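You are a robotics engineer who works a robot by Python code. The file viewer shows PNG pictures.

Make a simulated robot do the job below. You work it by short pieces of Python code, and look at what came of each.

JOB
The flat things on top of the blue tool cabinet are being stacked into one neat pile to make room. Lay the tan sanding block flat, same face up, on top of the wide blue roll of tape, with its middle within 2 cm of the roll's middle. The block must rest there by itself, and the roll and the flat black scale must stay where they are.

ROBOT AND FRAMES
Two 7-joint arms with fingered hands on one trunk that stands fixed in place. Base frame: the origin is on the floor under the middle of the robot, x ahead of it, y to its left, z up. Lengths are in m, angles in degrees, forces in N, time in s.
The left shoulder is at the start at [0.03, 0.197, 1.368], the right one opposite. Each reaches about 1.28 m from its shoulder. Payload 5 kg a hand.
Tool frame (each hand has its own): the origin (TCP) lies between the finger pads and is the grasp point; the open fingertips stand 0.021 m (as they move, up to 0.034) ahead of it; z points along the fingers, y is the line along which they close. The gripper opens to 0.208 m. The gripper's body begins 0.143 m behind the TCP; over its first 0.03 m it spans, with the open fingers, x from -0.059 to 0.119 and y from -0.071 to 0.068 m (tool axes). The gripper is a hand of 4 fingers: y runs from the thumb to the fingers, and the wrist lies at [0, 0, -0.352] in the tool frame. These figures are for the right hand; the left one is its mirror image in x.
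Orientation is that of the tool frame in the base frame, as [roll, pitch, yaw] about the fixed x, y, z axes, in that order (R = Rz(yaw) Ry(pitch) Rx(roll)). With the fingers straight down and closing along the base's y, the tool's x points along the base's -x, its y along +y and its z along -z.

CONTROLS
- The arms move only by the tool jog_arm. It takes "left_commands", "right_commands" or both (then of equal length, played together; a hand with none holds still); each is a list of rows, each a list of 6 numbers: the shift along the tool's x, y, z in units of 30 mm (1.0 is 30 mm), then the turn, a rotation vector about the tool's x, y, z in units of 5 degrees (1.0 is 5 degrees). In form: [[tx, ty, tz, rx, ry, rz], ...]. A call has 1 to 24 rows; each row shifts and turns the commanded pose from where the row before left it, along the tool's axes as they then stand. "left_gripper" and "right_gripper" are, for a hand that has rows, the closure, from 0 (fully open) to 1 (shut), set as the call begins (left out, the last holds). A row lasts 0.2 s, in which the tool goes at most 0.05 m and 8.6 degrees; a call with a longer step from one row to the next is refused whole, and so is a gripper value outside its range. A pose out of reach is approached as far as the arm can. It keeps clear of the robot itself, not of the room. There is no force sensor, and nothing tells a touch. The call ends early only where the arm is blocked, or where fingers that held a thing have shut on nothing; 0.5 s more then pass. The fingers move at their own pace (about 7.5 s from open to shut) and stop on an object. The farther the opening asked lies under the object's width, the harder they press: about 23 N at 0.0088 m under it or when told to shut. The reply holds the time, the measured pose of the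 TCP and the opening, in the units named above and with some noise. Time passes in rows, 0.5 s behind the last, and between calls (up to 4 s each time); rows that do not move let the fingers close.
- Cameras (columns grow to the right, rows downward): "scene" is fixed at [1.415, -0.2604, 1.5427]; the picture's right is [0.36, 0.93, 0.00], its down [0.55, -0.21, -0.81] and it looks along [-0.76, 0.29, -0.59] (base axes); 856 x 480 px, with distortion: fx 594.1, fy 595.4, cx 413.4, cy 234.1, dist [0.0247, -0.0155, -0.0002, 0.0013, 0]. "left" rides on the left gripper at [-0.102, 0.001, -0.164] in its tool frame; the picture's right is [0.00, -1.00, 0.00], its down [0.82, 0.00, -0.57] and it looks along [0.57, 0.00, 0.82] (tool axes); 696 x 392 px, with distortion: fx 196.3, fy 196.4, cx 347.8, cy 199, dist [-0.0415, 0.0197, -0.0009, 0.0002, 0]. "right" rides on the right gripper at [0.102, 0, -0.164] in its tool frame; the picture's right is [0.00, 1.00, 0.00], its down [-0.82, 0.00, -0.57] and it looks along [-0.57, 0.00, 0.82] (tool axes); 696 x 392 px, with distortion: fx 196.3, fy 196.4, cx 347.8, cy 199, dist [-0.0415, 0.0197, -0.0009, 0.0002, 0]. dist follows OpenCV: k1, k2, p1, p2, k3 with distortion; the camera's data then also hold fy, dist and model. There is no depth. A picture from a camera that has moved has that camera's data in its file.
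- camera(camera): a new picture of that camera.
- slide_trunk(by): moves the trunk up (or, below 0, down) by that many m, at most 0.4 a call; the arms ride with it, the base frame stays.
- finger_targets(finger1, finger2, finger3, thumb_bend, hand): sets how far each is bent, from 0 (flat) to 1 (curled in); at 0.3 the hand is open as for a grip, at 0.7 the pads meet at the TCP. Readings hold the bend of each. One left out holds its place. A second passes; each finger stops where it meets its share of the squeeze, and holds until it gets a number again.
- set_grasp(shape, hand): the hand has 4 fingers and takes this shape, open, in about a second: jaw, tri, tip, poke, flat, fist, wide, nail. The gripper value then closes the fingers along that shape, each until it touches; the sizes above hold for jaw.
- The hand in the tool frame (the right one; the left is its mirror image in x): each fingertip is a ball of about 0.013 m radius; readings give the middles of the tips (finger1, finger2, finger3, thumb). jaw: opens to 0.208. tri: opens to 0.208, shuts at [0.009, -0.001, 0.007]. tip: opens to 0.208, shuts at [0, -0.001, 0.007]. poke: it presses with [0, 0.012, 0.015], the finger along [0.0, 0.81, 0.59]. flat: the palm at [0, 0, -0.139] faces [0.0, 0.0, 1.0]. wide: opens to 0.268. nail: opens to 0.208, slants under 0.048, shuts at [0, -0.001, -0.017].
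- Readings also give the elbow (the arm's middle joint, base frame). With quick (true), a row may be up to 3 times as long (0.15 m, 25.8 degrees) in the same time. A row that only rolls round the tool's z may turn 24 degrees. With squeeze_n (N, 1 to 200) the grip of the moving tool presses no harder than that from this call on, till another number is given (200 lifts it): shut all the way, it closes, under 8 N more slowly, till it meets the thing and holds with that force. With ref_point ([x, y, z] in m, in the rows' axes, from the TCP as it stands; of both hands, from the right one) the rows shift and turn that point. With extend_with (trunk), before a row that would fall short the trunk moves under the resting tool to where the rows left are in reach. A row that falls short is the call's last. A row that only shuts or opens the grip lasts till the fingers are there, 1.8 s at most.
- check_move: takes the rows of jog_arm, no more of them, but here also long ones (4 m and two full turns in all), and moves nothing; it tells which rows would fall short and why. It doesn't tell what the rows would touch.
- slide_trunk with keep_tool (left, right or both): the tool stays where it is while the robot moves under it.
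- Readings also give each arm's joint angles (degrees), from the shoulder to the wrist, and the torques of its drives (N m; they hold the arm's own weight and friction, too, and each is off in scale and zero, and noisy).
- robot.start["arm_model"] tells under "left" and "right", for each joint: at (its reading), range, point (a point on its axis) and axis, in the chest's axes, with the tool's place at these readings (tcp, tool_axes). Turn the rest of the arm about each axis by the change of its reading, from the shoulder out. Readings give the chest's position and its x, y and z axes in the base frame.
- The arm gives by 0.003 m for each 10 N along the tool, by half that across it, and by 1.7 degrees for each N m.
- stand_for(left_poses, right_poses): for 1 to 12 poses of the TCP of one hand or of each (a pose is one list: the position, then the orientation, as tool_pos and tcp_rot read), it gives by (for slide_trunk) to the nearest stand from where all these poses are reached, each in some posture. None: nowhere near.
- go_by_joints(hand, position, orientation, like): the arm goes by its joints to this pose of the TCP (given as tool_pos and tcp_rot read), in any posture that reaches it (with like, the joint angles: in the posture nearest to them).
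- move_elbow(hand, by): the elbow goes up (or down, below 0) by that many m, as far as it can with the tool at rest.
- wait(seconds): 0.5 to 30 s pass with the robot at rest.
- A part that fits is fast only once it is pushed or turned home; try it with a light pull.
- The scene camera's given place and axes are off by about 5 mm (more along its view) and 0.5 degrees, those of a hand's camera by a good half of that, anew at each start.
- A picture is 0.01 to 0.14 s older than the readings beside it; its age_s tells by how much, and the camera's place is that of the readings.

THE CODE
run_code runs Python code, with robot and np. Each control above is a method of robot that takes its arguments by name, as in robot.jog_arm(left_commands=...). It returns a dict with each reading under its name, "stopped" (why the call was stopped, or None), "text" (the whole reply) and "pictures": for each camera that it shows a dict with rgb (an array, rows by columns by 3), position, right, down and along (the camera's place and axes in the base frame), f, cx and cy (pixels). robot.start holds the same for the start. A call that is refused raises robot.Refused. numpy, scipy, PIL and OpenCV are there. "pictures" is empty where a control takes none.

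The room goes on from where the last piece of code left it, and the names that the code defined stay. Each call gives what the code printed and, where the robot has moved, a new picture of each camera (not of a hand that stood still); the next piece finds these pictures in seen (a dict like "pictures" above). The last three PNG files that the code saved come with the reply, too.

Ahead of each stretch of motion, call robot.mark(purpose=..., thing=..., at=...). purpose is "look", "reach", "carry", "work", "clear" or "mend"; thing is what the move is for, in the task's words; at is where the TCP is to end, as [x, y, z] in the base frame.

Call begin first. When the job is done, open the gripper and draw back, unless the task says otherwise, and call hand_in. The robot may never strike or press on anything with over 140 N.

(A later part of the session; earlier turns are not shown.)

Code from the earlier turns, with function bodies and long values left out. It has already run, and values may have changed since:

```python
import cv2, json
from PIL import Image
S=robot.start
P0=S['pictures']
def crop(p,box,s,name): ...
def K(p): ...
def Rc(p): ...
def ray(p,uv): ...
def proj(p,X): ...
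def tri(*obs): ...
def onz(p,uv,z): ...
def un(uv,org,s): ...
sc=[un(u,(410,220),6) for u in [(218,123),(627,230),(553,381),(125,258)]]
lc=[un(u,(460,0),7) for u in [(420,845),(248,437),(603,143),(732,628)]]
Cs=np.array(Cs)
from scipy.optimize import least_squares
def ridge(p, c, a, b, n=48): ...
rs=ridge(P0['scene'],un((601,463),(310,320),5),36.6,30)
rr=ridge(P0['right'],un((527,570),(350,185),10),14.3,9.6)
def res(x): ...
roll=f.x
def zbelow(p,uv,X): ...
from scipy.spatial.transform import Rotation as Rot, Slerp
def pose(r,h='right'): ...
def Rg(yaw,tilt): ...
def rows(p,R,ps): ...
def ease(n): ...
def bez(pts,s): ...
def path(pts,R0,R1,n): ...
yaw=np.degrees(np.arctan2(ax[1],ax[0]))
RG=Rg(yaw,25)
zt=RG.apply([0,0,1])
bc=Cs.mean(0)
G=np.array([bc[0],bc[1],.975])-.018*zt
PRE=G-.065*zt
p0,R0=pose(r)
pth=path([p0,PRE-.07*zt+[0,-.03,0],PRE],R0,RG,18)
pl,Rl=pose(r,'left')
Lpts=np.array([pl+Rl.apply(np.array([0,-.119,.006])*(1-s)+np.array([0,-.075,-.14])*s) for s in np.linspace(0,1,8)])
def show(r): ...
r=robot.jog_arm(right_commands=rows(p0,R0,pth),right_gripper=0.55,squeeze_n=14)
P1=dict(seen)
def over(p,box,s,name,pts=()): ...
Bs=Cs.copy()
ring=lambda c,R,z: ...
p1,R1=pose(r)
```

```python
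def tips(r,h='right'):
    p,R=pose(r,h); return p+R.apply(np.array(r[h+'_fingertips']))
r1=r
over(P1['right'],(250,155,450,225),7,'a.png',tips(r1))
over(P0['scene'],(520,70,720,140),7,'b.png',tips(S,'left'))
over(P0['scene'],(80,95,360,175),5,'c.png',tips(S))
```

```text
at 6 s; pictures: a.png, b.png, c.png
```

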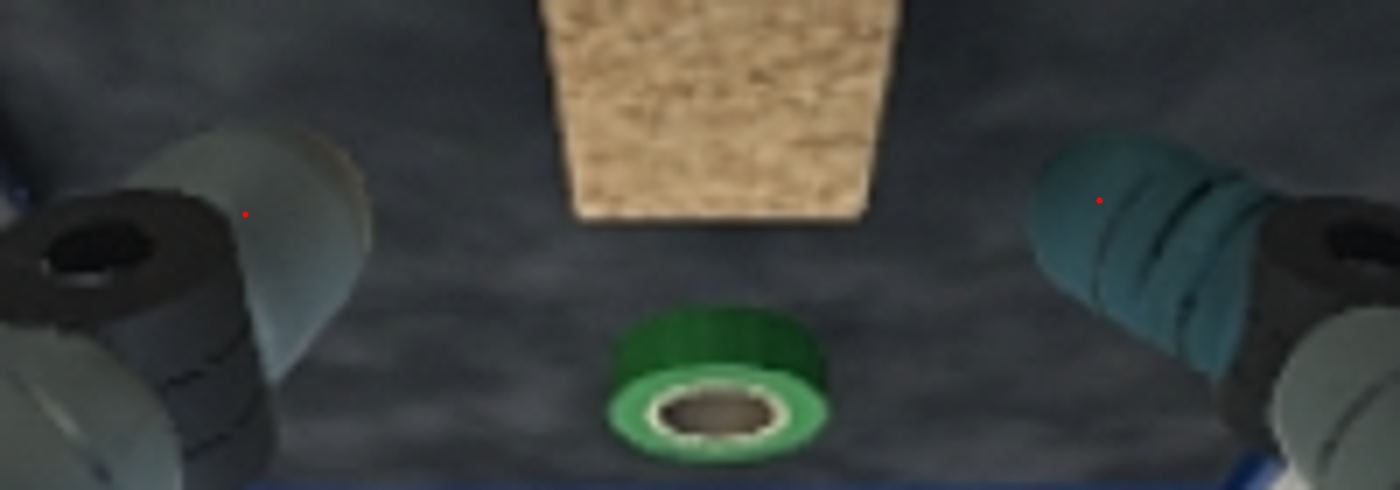

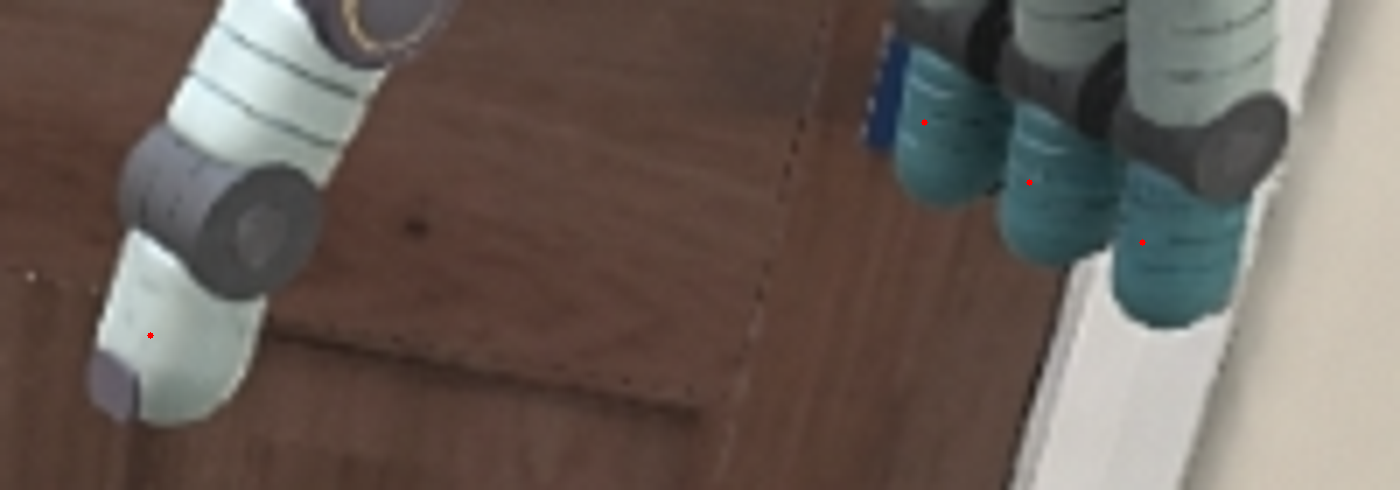

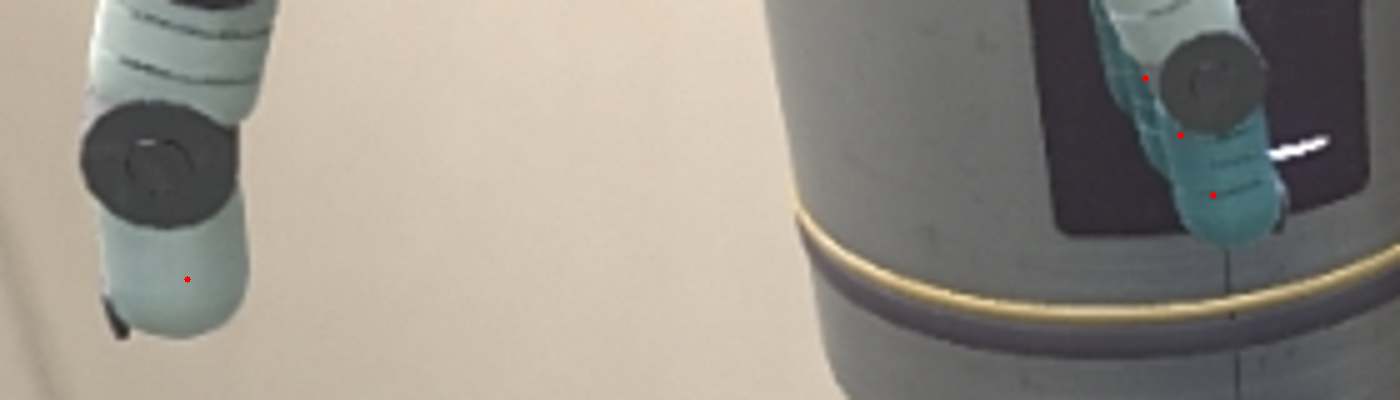

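```python
def corr(p,c):
    R=Rc(p); q=dict(p); q['position']=np.array(p['position'])+R.T@c[:3]
    R2=Rot.from_rotvec(c[3:6]).as_matrix()@R; q['right'],q['down'],q['along']=R2; return q
def corners(b,z=None):
    u=np.array([np.cos(b[3]),np.sin(b[3]),0]);v=np.array([-u[1],u[0],0]);c=np.array([b[0],b[1],b[2] if z is None else z])
    return np.array([c+s*u*b[4]/2+t*v*b[5]/2 for s,t in[(-1,1),(1,1),(1,-1),(-1,-1)]])
rc1=[un(u,(300,100),8) for u in [(667,207),(588,692),(258,692),(188,213)]]
rr1=[un(u,(90,130),8) for u in [(254,423),(285,394),(370,384),(470,396),(580,425),(680,465),(760,510),(815,570),(790,603),(720,609),(620,597),(500,566),(400,527),(300,473)]]
dS=[un(a,(310,320),5) for a in [(664,133),(890,208),(862,280),(628,201)]]
dR0=[un(b,(350,185),10) for b in [(802,226),(922,352),(848,403),(722,278)]]
dR1=[un(b,(90,130),8) for b in [(1118,297),(1276,489),(1161,489),(988,297)]]
known=[(tips(r1)[1],un((545,464),(380,130),6)),(tips(r1)[2],un((770,174),(380,130),6)),(tips(r1)[3],un((364,727),(380,130),6)),
(tips(S,'left')[3],un((173,352),(520,70),7)),(tips(S,'left')[2],un((945,155),(520,70),7)),(tips(S,'left')[1],un((1053,213),(520,70),7)),(tips(S,'left')[0],un((1172,271),(520,70),7)),
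(tips(S)[3],un((177,270),(80,95),5)),(tips(S)[2],un((1229,197),(80,95),5))]
def resid(x,v=False):
    cs,cr,cl=x[:6],x[6:12],x[12:18]; b=x[18:24]; zb=x[24]; ro=x[25:29]; D=x[29:41].reshape(4,3)
    s=corr(P0['scene'],cs);R0_=corr(corr(P0['right'],cr),x[41:47]);R1_=corr(corr(P1['right'],cr),x[47:53]);L=corr(P0['left'],cl)
    C=corners(b);B=corners(b,zb)
    o=[cs[:3]/[.004,.004,.008],cs[3:]/.007,cr[:3]/.0025,cr[3:]/.004,cl[:3]/.0025,cl[3:]/.004,x[41:44]/.0005,x[44:47]/.0015,x[47:50]/.0005,x[50:53]/.0015]
    o+=[(proj(s,C)-sc).ravel()/.7,(proj(L,C)-lc).ravel()/.7,(proj(R1_,C)-rc1).ravel()/.7]
    o+=[(proj(s,B[2:])-[un((543,458),(410,220),6),un((129,343),(410,220),6)]).ravel(),(proj(R1_,B[[0,3]])-[un((652,82),(300,100),8),un((200,85),(300,100),8)]).ravel()]
    o+=[(proj(s,D)-dS).ravel()/.5,(proj(R0_,D)-dR0).ravel()/.5,(proj(R1_,D)-dR1).ravel()/.5]
    for p,pts in((s,rs[::4]),(R0_,rr[::4]),(R1_,rr1)):
        o.append(np.array([np.linalg.norm(onz(p,uv,ro[2])[:2]-ro[:2])-ro[3] for uv in pts])/.001)
    o.append(np.concatenate([proj(s,X)[0]-uv for X,uv in known])/1.2)
    o.append((proj(R1_,tips(r1)[[1,3]])-[un((1112,208),(250,155),7),un((270,220),(250,155),7)]).ravel()/1.2)
    if v:
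        for a in o: print(np.round(a,1))
    return np.concatenate(o)
x0=np.r_[np.zeros(18),bc,np.radians(yaw),.11,.062,.959,roll,np.array([onz(P0['scene'],u,.975) for u in dS]).ravel(),np.zeros(12)]
F=least_squares(resid,x0,x_scale=.003);X=F.x;resid(X,True)
sd=np.sqrt(np.diag(np.linalg.inv(F.jac.T@F.jac)))
print('block',X[18:25],np.degrees(X[21]),sd[18:25]);print('roll',X[25:29],sd[25:29]);print(X[29:41].reshape(4,3));print(X[:18])
```

```text
[-1.7  0.1  1.2]
[-0.8 -0.7  1.1]
[-0.4 -0.4  1. ]
[0.6 1.9 0.8]
[-0.1  1.  -0.3]
[ 0.4 -0.3 -0.4]
[-0.4  0.4  0.2]
[ 0.5  0.8 -0.2]
[ 0.3 -0.5 -0. ]
[-0.3 -0.1  0.5]
[ 0.2  0.4 -0.2  0.7  0.  -0.9  0.7 -0. ]
[ 0.6 -0.1 -0.5  0.7 -0.1 -1.   0.1  0.9]
[ 0.2  0.5 -0.3 -0.6  0.1 -0.4 -0.3  0.1]
[-0.   0.4 -0.6 -0.6]
[-0.1 -0.1  0.  -0. ]
[-0.5  0.2  0.4 -0.3  0.2 -0.2 -0.1  0. ]
[-0.1  0.1 -0.1  0.2 -1.  -0.  -0.1 -0.2]
[ 0.4  0.3 -0.3 -0.6  0.2  0.   0.1  0.2]
[ 0.9 -0.2 -0.1  0.5 -0.3 -0.3 -0.2 -0.1  0.6 -0.4  0.1 -0.5]
[-0.1  0.5  0.9 -1.   0.6  0.5  0.5 -0.   0.6  0.2  0.5  0.5]
[ 1.   0.2  0.3  0.1 -0.5 -1.4 -1.4  0.   1.1  0.4 -0.5 -1.1 -1.5 -0.2]
[-0.6  0.1 -0.4  0.1 -1.2 -0.8  0.4  0.5  0.8 -0.6  0.6 -0.3  0.1  0.1
  0.8  0.9 -0.7  0.4]
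[ 1.3 -0.3 -1.5 -0.4]
block [0.786  0.0774 0.9892 0.7803 0.1094 0.0615 0.9631] 44.706212905338184 [0.0007 0.0007 0.0008 0.0048 0.0007 0.0005 0.0012]
roll [ 1.0254 -0.092   1.004   0.0393] [0.0011 0.001  0.001  0.0002]
[[ 0.9217 -0.031   0.9797]
 [ 0.9649  0.012   0.9801]
 [ 0.983  -0.005   0.9799]
 [ 0.939  -0.048   0.979 ]]
[-0.0068  0.0006  0.01   -0.0057 -0.0047  0.0077 -0.0011 -0.001   0.0025
  0.0025  0.0075  0.0033 -0.0001  0.0025 -0.0008  0.0017 -0.0012 -0.0015]
at 6 s; pictures: none, as the robot has not moved
```

```python
blk=X[18:24].copy();zb=X[24];roll=X[25:29].copy();cs,cr=X[:6].copy(),X[6:12].copy()
off=np.array([0,-.0012,.007])
G=np.array([blk[0],blk[1],.9807])-RG.apply(off);print(G)
robot.mark(purpose="reach",thing="tan sanding block",at=[float(v) for v in G])
r=robot.jog_arm(right_commands=rows(PRE,RG,path([PRE,G],RG,RG,8)));show(r)
if r['stopped'] is None and np.linalg.norm(pose(r)[0]-G)<.003:
    r=robot.jog_arm(right_commands=[[0]*6],right_gripper=1.0,squeeze_n=14);show(r)
```

```text
[0.783  0.0762 0.987 ]
None {'clock': 7.8, 'right_tool_pos': [0.7849, 0.0758, 0.9876], 'right_tcp_rot': [-180.0, 25.0, -135.7], 'right_grip_width': 0.0932, 'right_shape': 'tip', 'right_bend': [0.0, 0.52, 0.0, 0.52], 'right_fingertips': [[0.0365, 0.1642, -0.0199], [0.0006, 0.0589, 0.0079], [-0.0378, 0.1609, -0.0173], [0.0, -0.0641, 0.0057]], 'right_joint angles': [-7.9, 52.8, 5.7, 98.6, -40.3, 14.9, -89.0], 'right_joint torques': [-20.56, -47.12, 11.11, -11.84, 0.18, -2.43, 0.21], 'right_elbow': [0.4345, -0.2266, 1.6279], 'chest position': [0.0056, 0.0011, 1.366]}
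None {'clock': 9.9, 'right_tool_pos': [0.7849, 0.0758, 0.9873], 'right_tcp_rot': [-180.0, 25.0, -135.7], 'right_grip_width': 0.0582, 'right_shape': 'tip', 'right_bend': [0.1, 0.59, 0.11, 0.59], 'right_fingertips': [[0.0366, 0.1496, -0.0067], [0.0001, 0.0409, 0.0077], [-0.0371, 0.1442, -0.0046], [-0.0009, -0.0438, 0.0044]], 'right_joint angles': [-8.0, 52.9, 5.6, 98.6, -40.4, 14.8, -88.9], 'right_joint torques': [-20.58, -46.97, 12.0, -12.14, 0.29, -2.48, 0.21], 'right_elbow': [0.4329, -0.2269, 1.6302], 'chest position': [0.0056, 0.0011, 1.366]}
at 10 s; pictures: scene, right
```

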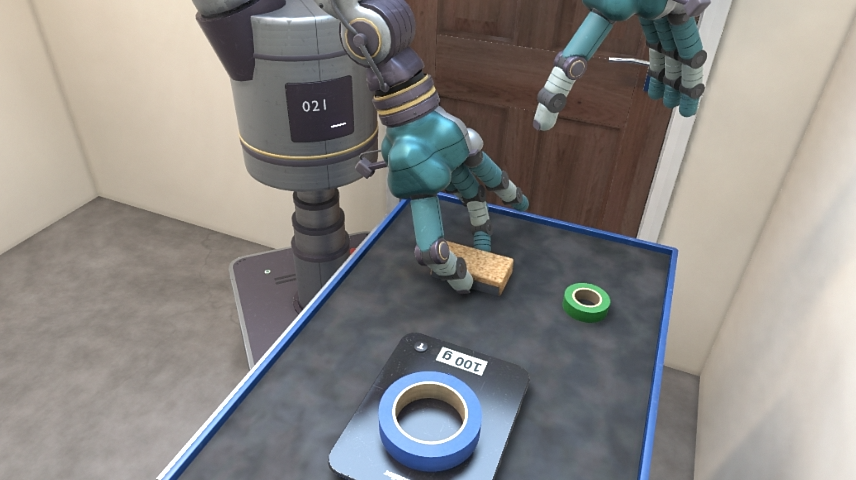

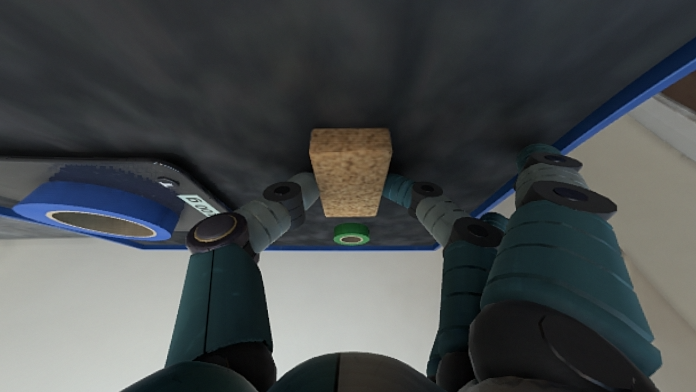

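```python
P2=dict(seen);r2=r
PL=G+np.array([roll[0]-blk[0],roll[1]-blk[1],roll[2]-zb]);HOV=PL+[0,0,.02]
pth=path([G,G+[0,0,.10],HOV+[0,0,.05],HOV],RG,RG,18)
print(PL,np.array([q for q,_ in pth]))
robot.mark(purpose="carry",thing="tan sanding block",at=[float(v) for v in PL])
r=robot.jog_arm(right_commands=rows(G,RG,pth));show(r)
```

```text
[ 1.0225 -0.0932  1.0279] [[ 0.7831  0.0762  0.9897]
 [ 0.7838  0.0756  0.997 ]
 [ 0.7868  0.0736  1.0078]
 [ 0.7935  0.0688  1.0207]
 [ 0.8053  0.0604  1.0343]
 [ 0.8229  0.048   1.0473]
 [ 0.846   0.0317  1.0587]
 [ 0.8732  0.0124  1.0677]
 [ 0.9027 -0.0085  1.0737]
 [ 0.9323 -0.0294  1.0767]
 [ 0.9595 -0.0487  1.0766]
 [ 0.9825 -0.065   1.074 ]
 [ 1.0001 -0.0774  1.0695]
 [ 1.012  -0.0858  1.0639]
 [ 1.0187 -0.0906  1.058 ]
 [ 1.0216 -0.0926  1.0529]
 [ 1.0224 -0.0932  1.0493]
 [ 1.0225 -0.0932  1.0479]]
None {'clock': 14.3, 'right_tool_pos': [1.0228, -0.0949, 1.0498], 'right_tcp_rot': [-180.0, 25.0, -135.7], 'right_grip_width': 0.0581, 'right_shape': 'tip', 'right_bend': [0.25, 0.59, 0.25, 0.59], 'right_fingertips': [[0.0375, 0.1238, 0.0065], [0.0001, 0.0409, 0.0077], [-0.0373, 0.125, 0.0044], [-0.0009, -0.0438, 0.0044]], 'right_joint angles': [8.9, 69.1, 24.1, 46.3, -30.5, 51.1, -124.7], 'right_joint torques': [-24.96, -60.14, 13.77, -14.21, 1.28, -1.96, 0.18], 'right_elbow': [0.4884, -0.2941, 1.4778], 'chest position': [0.0073, 0.0003, 1.3659]}
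at 14 s; pictures: scene, right
```

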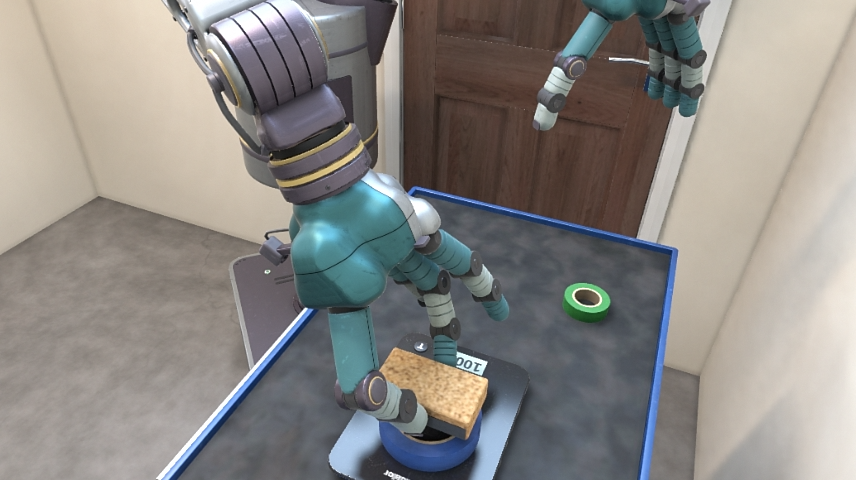

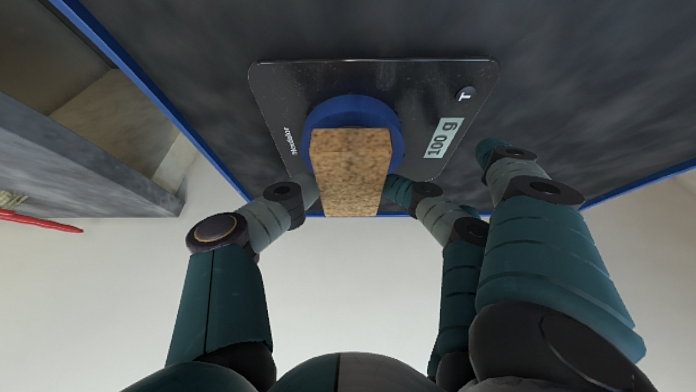

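```python
P3=dict(seen);r3=r
c=robot.camera(camera='scene');show(c)
d=pose(r3)[0]-pose(r2)[0]
b3=blk.copy();b3[:3]+=d;print(b3,roll)
s3=corr(P3['scene'],cs);h3=corr(P3['right'],cr)
over(s3,(350,325,520,480),6,'a.png',list(corners(b3))+list(corners(b3,zb+d[2]))+ring(roll,.056,roll[2]))
over(h3,(280,75,490,230),6,'b.png',list(corners(b3))+list(corners(b3,zb+d[2]))+ring(roll,.056,roll[2])+list(X[29:41].reshape(4,3)))
print(tips(r3)-[0,0,.022],onz(s3,(420.5,346),.982))
```

```text
None {}
[ 1.0239 -0.0933  1.0517  0.7803  0.1094  0.0615] [ 1.0254 -0.092   1.004   0.0393]
[[ 0.914  -0.0281  1.0061]
 [ 0.9965 -0.0634  1.0208]
 [ 0.961   0.0195  1.0396]
 [ 1.0553 -0.1244  1.0242]] [ 0.9135 -0.0575  0.982 ]
at 14 s; pictures: a.png, b.png
```

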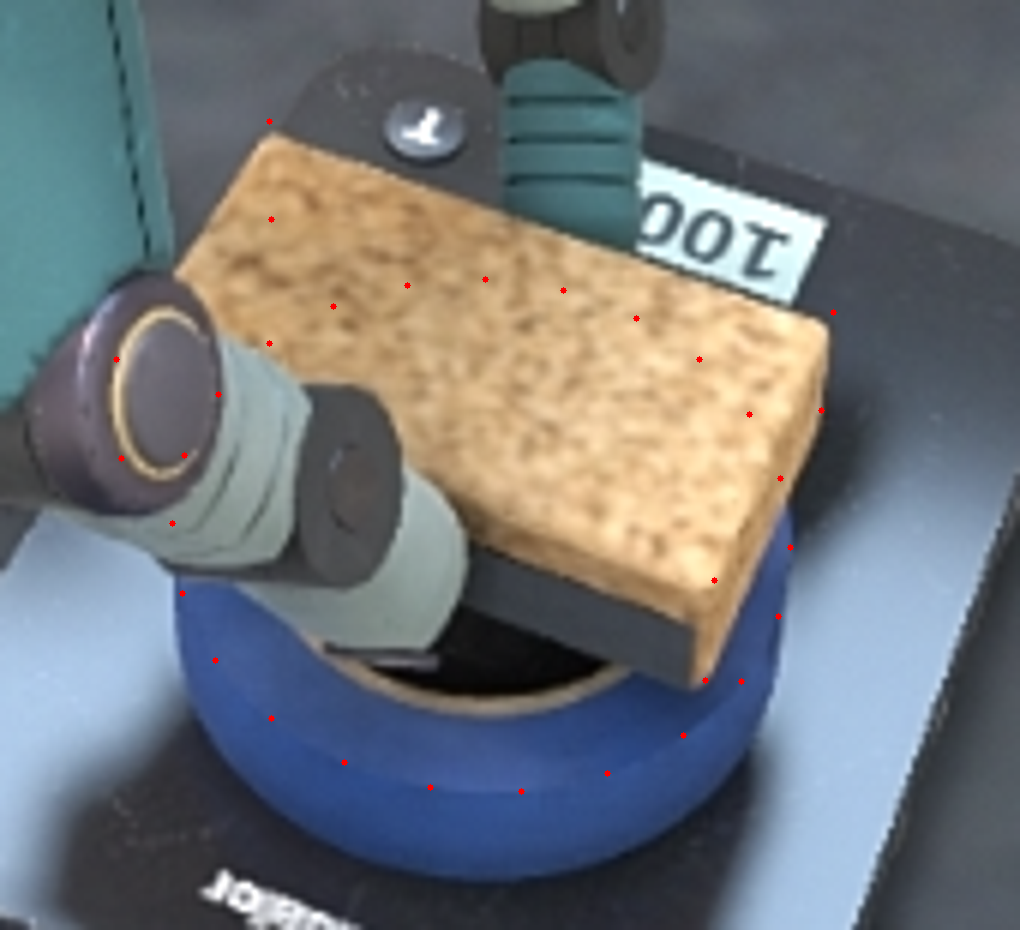

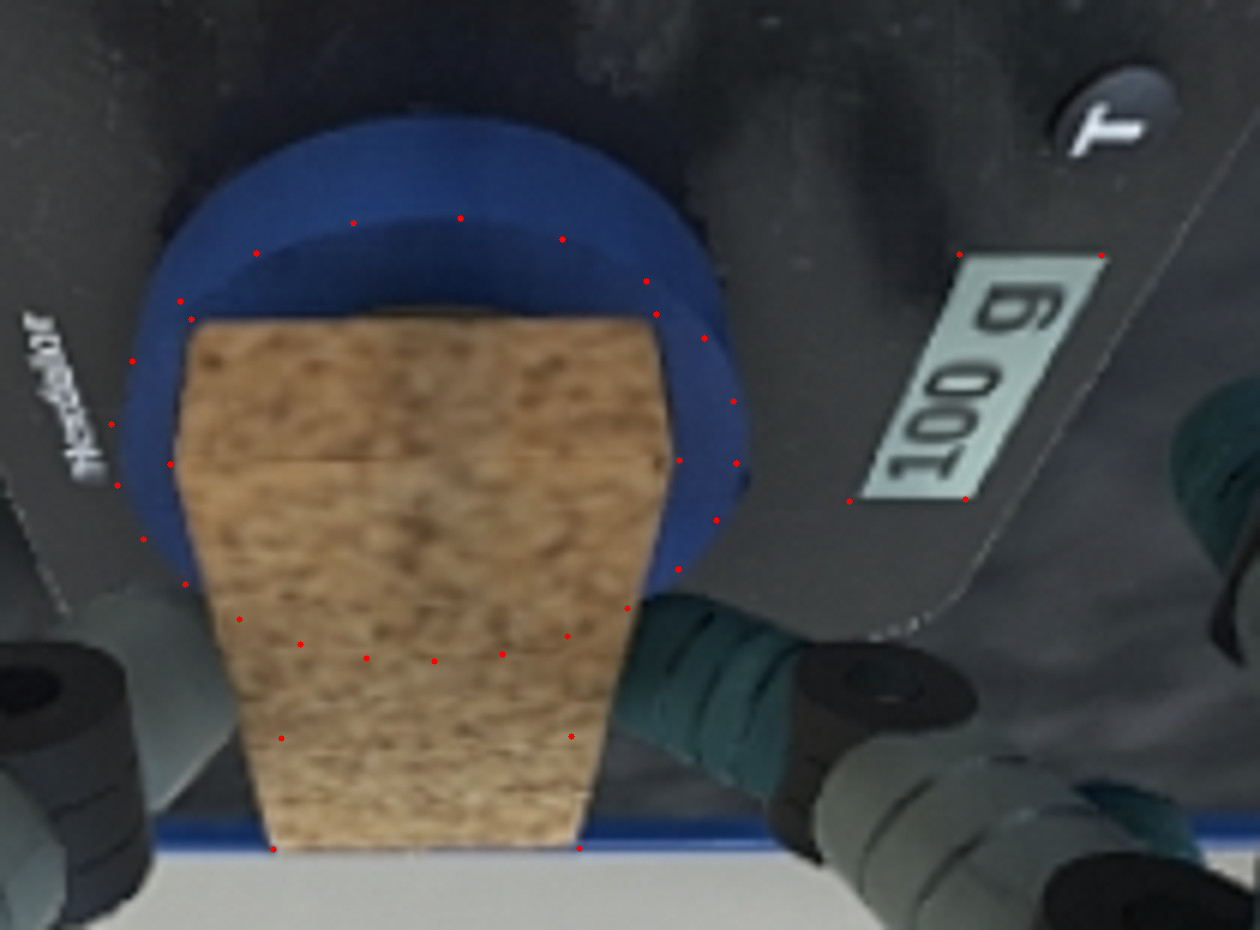

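```python
PL=HOV+np.array([.0007,.0016,-.021])
robot.mark(purpose="carry",thing="tan sanding block",at=[float(v) for v in PL])
r=robot.jog_arm(right_commands=rows(HOV,RG,path([HOV,PL],RG,RG,6)));show(r)
crop(seen['scene'],(350,325,520,480),6,'a.png');crop(seen['right'],(280,75,490,230),6,'b.png') if False else None
```

```text
None {'clock': 15.8, 'right_tool_pos': [1.0243, -0.0917, 1.0293], 'right_tcp_rot': [179.9, 25.0, -135.7], 'right_grip_width': 0.0581, 'right_shape': 'tip', 'right_bend': [0.25, 0.59, 0.25, 0.59], 'right_fingertips': [[0.0375, 0.1238, 0.0065], [0.0001, 0.0409, 0.0077], [-0.0373, 0.125, 0.0044], [-0.0009, -0.0438, 0.0044]], 'right_joint angles': [9.0, 70.6, 23.9, 45.9, -30.6, 50.1, -125.0], 'right_joint torques': [-24.06, -57.18, 12.46, -13.2, 1.12, -1.27, 0.09], 'right_elbow': [0.4903, -0.2892, 1.4676], 'chest position': [0.0072, 0.0003, 1.3659]}
at 16 s; pictures: scene, right, a.png
```

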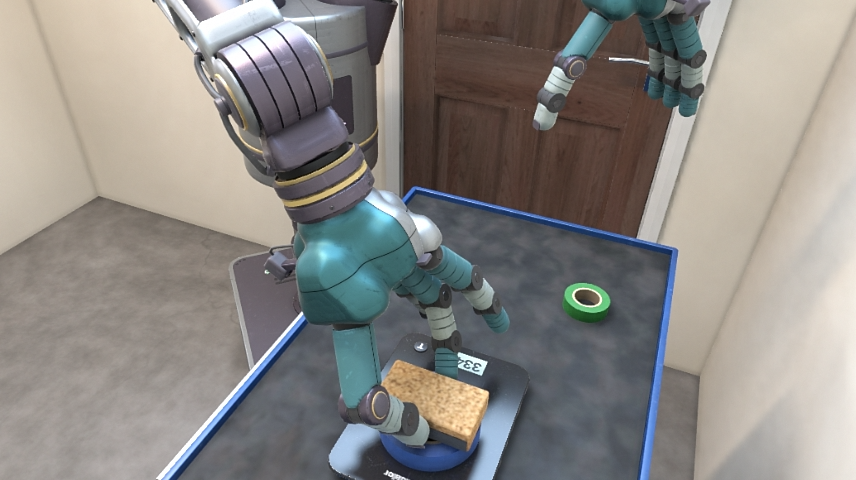

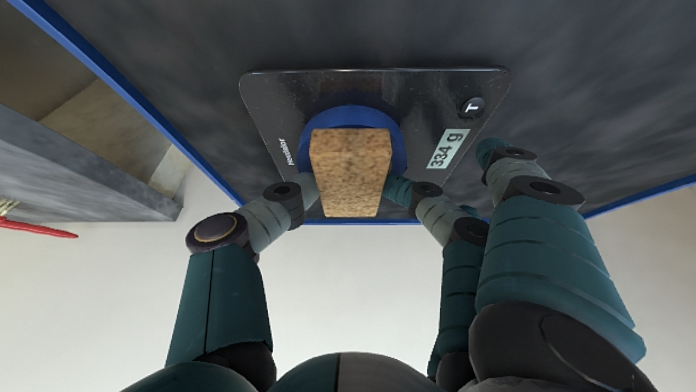

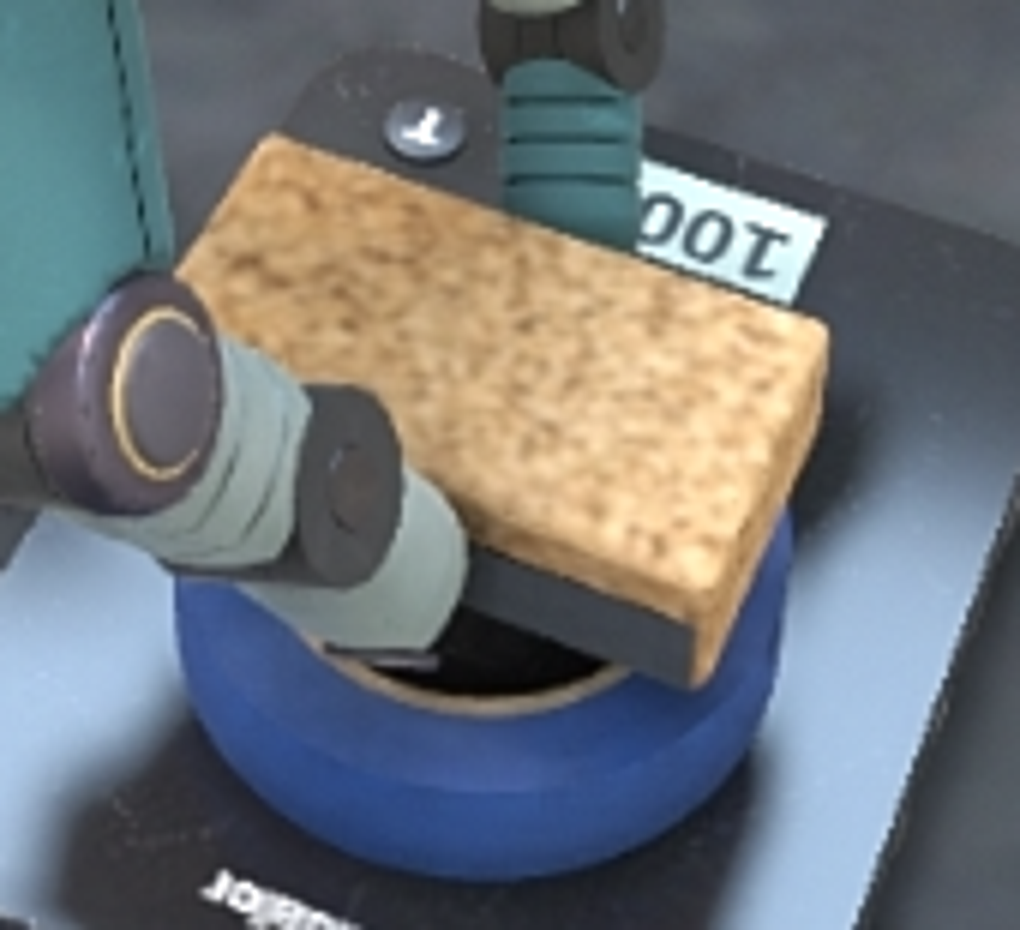

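```python
END=np.array([.93,-.17,1.18])
robot.mark(purpose="clear",thing="tan sanding block",at=[float(v) for v in END])
r=robot.jog_arm(right_commands=[[0]*6],right_gripper=0.55);show(r)
if r['stopped'] is None and r['right_grip_width']>.08:
    r=robot.jog_arm(right_commands=rows(PL,RG,path([PL,PL+[-.01,-.01,.10],END],RG,RG,12)),right_gripper=0.0);show(r)
```

```text
None {'clock': 17.5, 'right_tool_pos': [1.024, -0.0921, 1.0291], 'right_tcp_rot': [180.0, 24.8, -135.7], 'right_grip_width': 0.0932, 'right_shape': 'tip', 'right_bend': [0.0, 0.52, 0.0, 0.52], 'right_fingertips': [[0.0364, 0.1627, -0.0191], [0.0004, 0.0591, 0.0074], [-0.0373, 0.165, -0.0209], [-0.0001, -0.0619, 0.0054]], 'right_joint angles': [9.1, 70.6, 23.9, 45.9, -30.6, 50.0, -125.0], 'right_joint torques': [-25.27, -59.74, 13.18, -13.46, 1.32, -1.85, 0.24], 'right_elbow': [0.4903, -0.2892, 1.4676], 'chest position': [0.0073, 0.0003, 1.3659]}
None {'clock': 20.4, 'right_tool_pos': [0.931, -0.1684, 1.1822], 'right_tcp_rot': [-180.0, 25.1, -135.6], 'right_grip_width': 0.2079, 'right_shape': 'tip', 'right_bend': [0.0, 0.3, 0.01, 0.3], 'right_fingertips': [[0.0364, 0.164, -0.0199], [0.0006, 0.117, 0.0096], [-0.0375, 0.161, -0.0161], [0.0008, -0.1199, 0.0066]], 'right_joint angles': [16.4, 47.6, 26.4, 70.3, -27.6, 49.5, -123.3], 'right_joint torques': [-22.76, -52.52, 16.21, -15.3, 1.35, -1.95, 0.16], 'right_elbow': [0.4024, -0.3794, 1.6145], 'chest position': [0.0083, -0.0002, 1.3671]}
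at 20 s; pictures: scene, right
```

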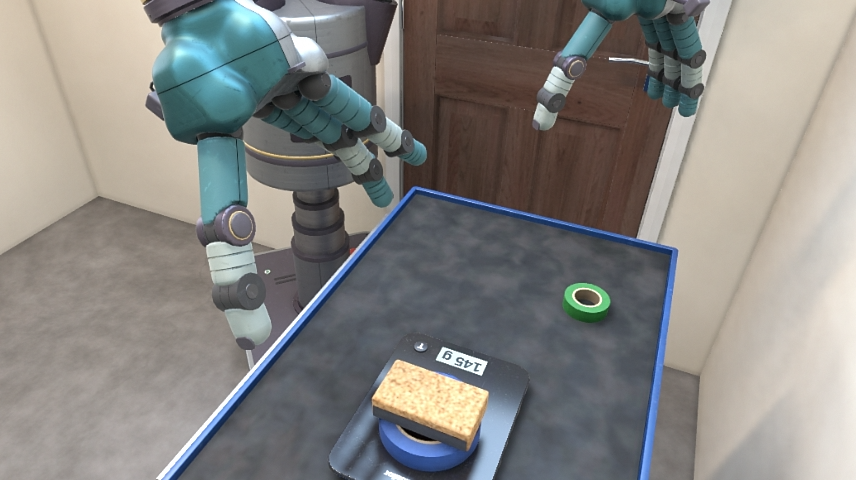

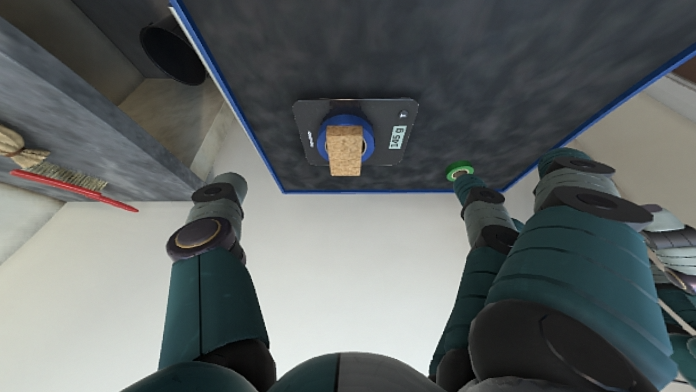

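```python
s4=corr(seen['scene'],cs)
b4=blk.copy();b4[:2]=roll[:2];b4[2]=roll[2]+blk[2]-zb
over(s4,(320,325,540,480),5,'a.png',list(corners(b4))+ring(roll,.056,roll[2])+list(X[29:41].reshape(4,3)))
Q=np.array([onz(s4,u,b4[2]) for u in [(396.5,359),(489.5,391.5),(470,435.5),(372,399)]])
print(Q.mean(0),'offset',np.linalg.norm(Q.mean(0)[:2]-roll[:2]),[np.linalg.norm(Q[i]-Q[(i+1)%4]).round(4) for i in range(4)])
Image.fromarray(np.clip(np.abs(seen['scene']['rgb'].astype(int)-P0['scene']['rgb'])*3,0,255).astype('uint8')).save('b.png')
```

```text
[ 1.0257 -0.0913  1.03  ] offset 0.0008079010418854638 [np.float64(0.1103), np.float64(0.0605), np.float64(0.1092), np.float64(0.0613)]
at 20 s; pictures: a.png, b.png
```

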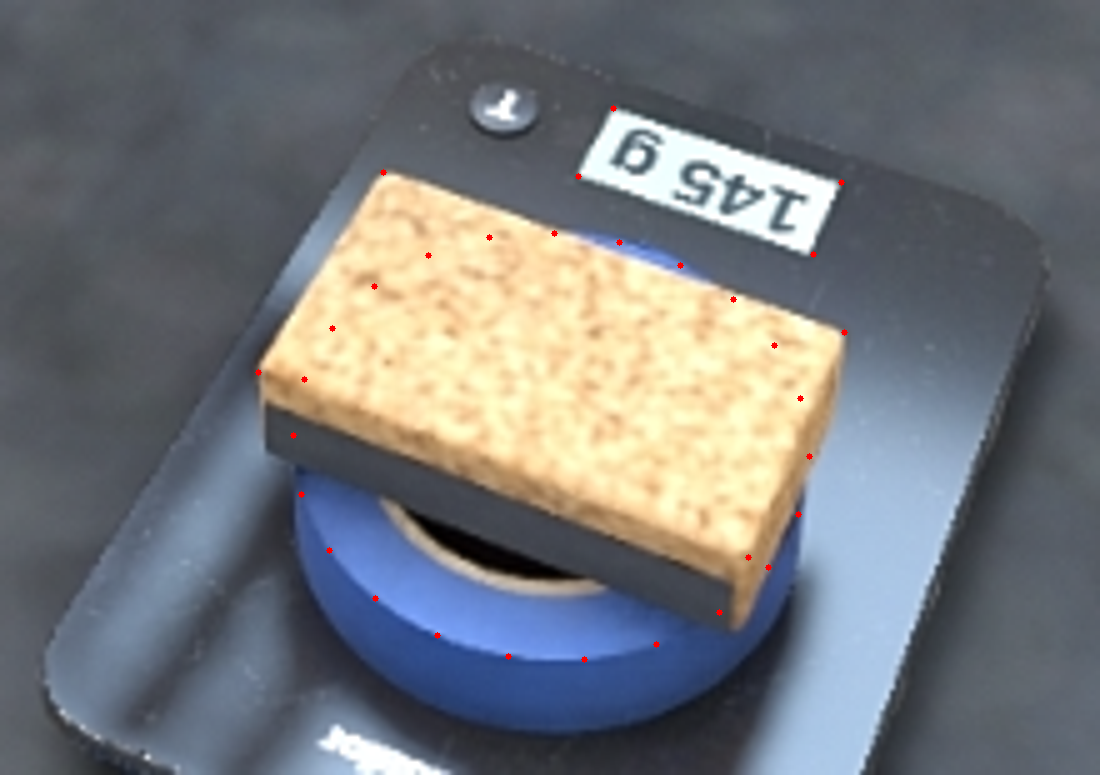

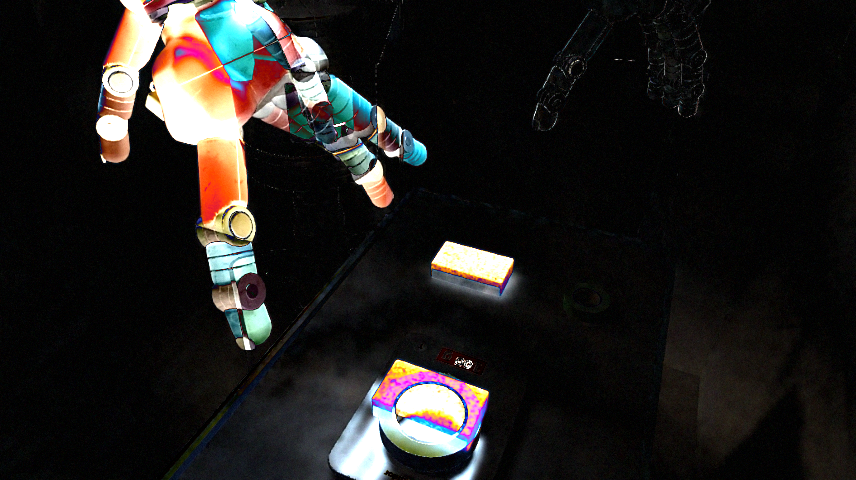

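Request:
hand_in()

```text
Handed in.
```

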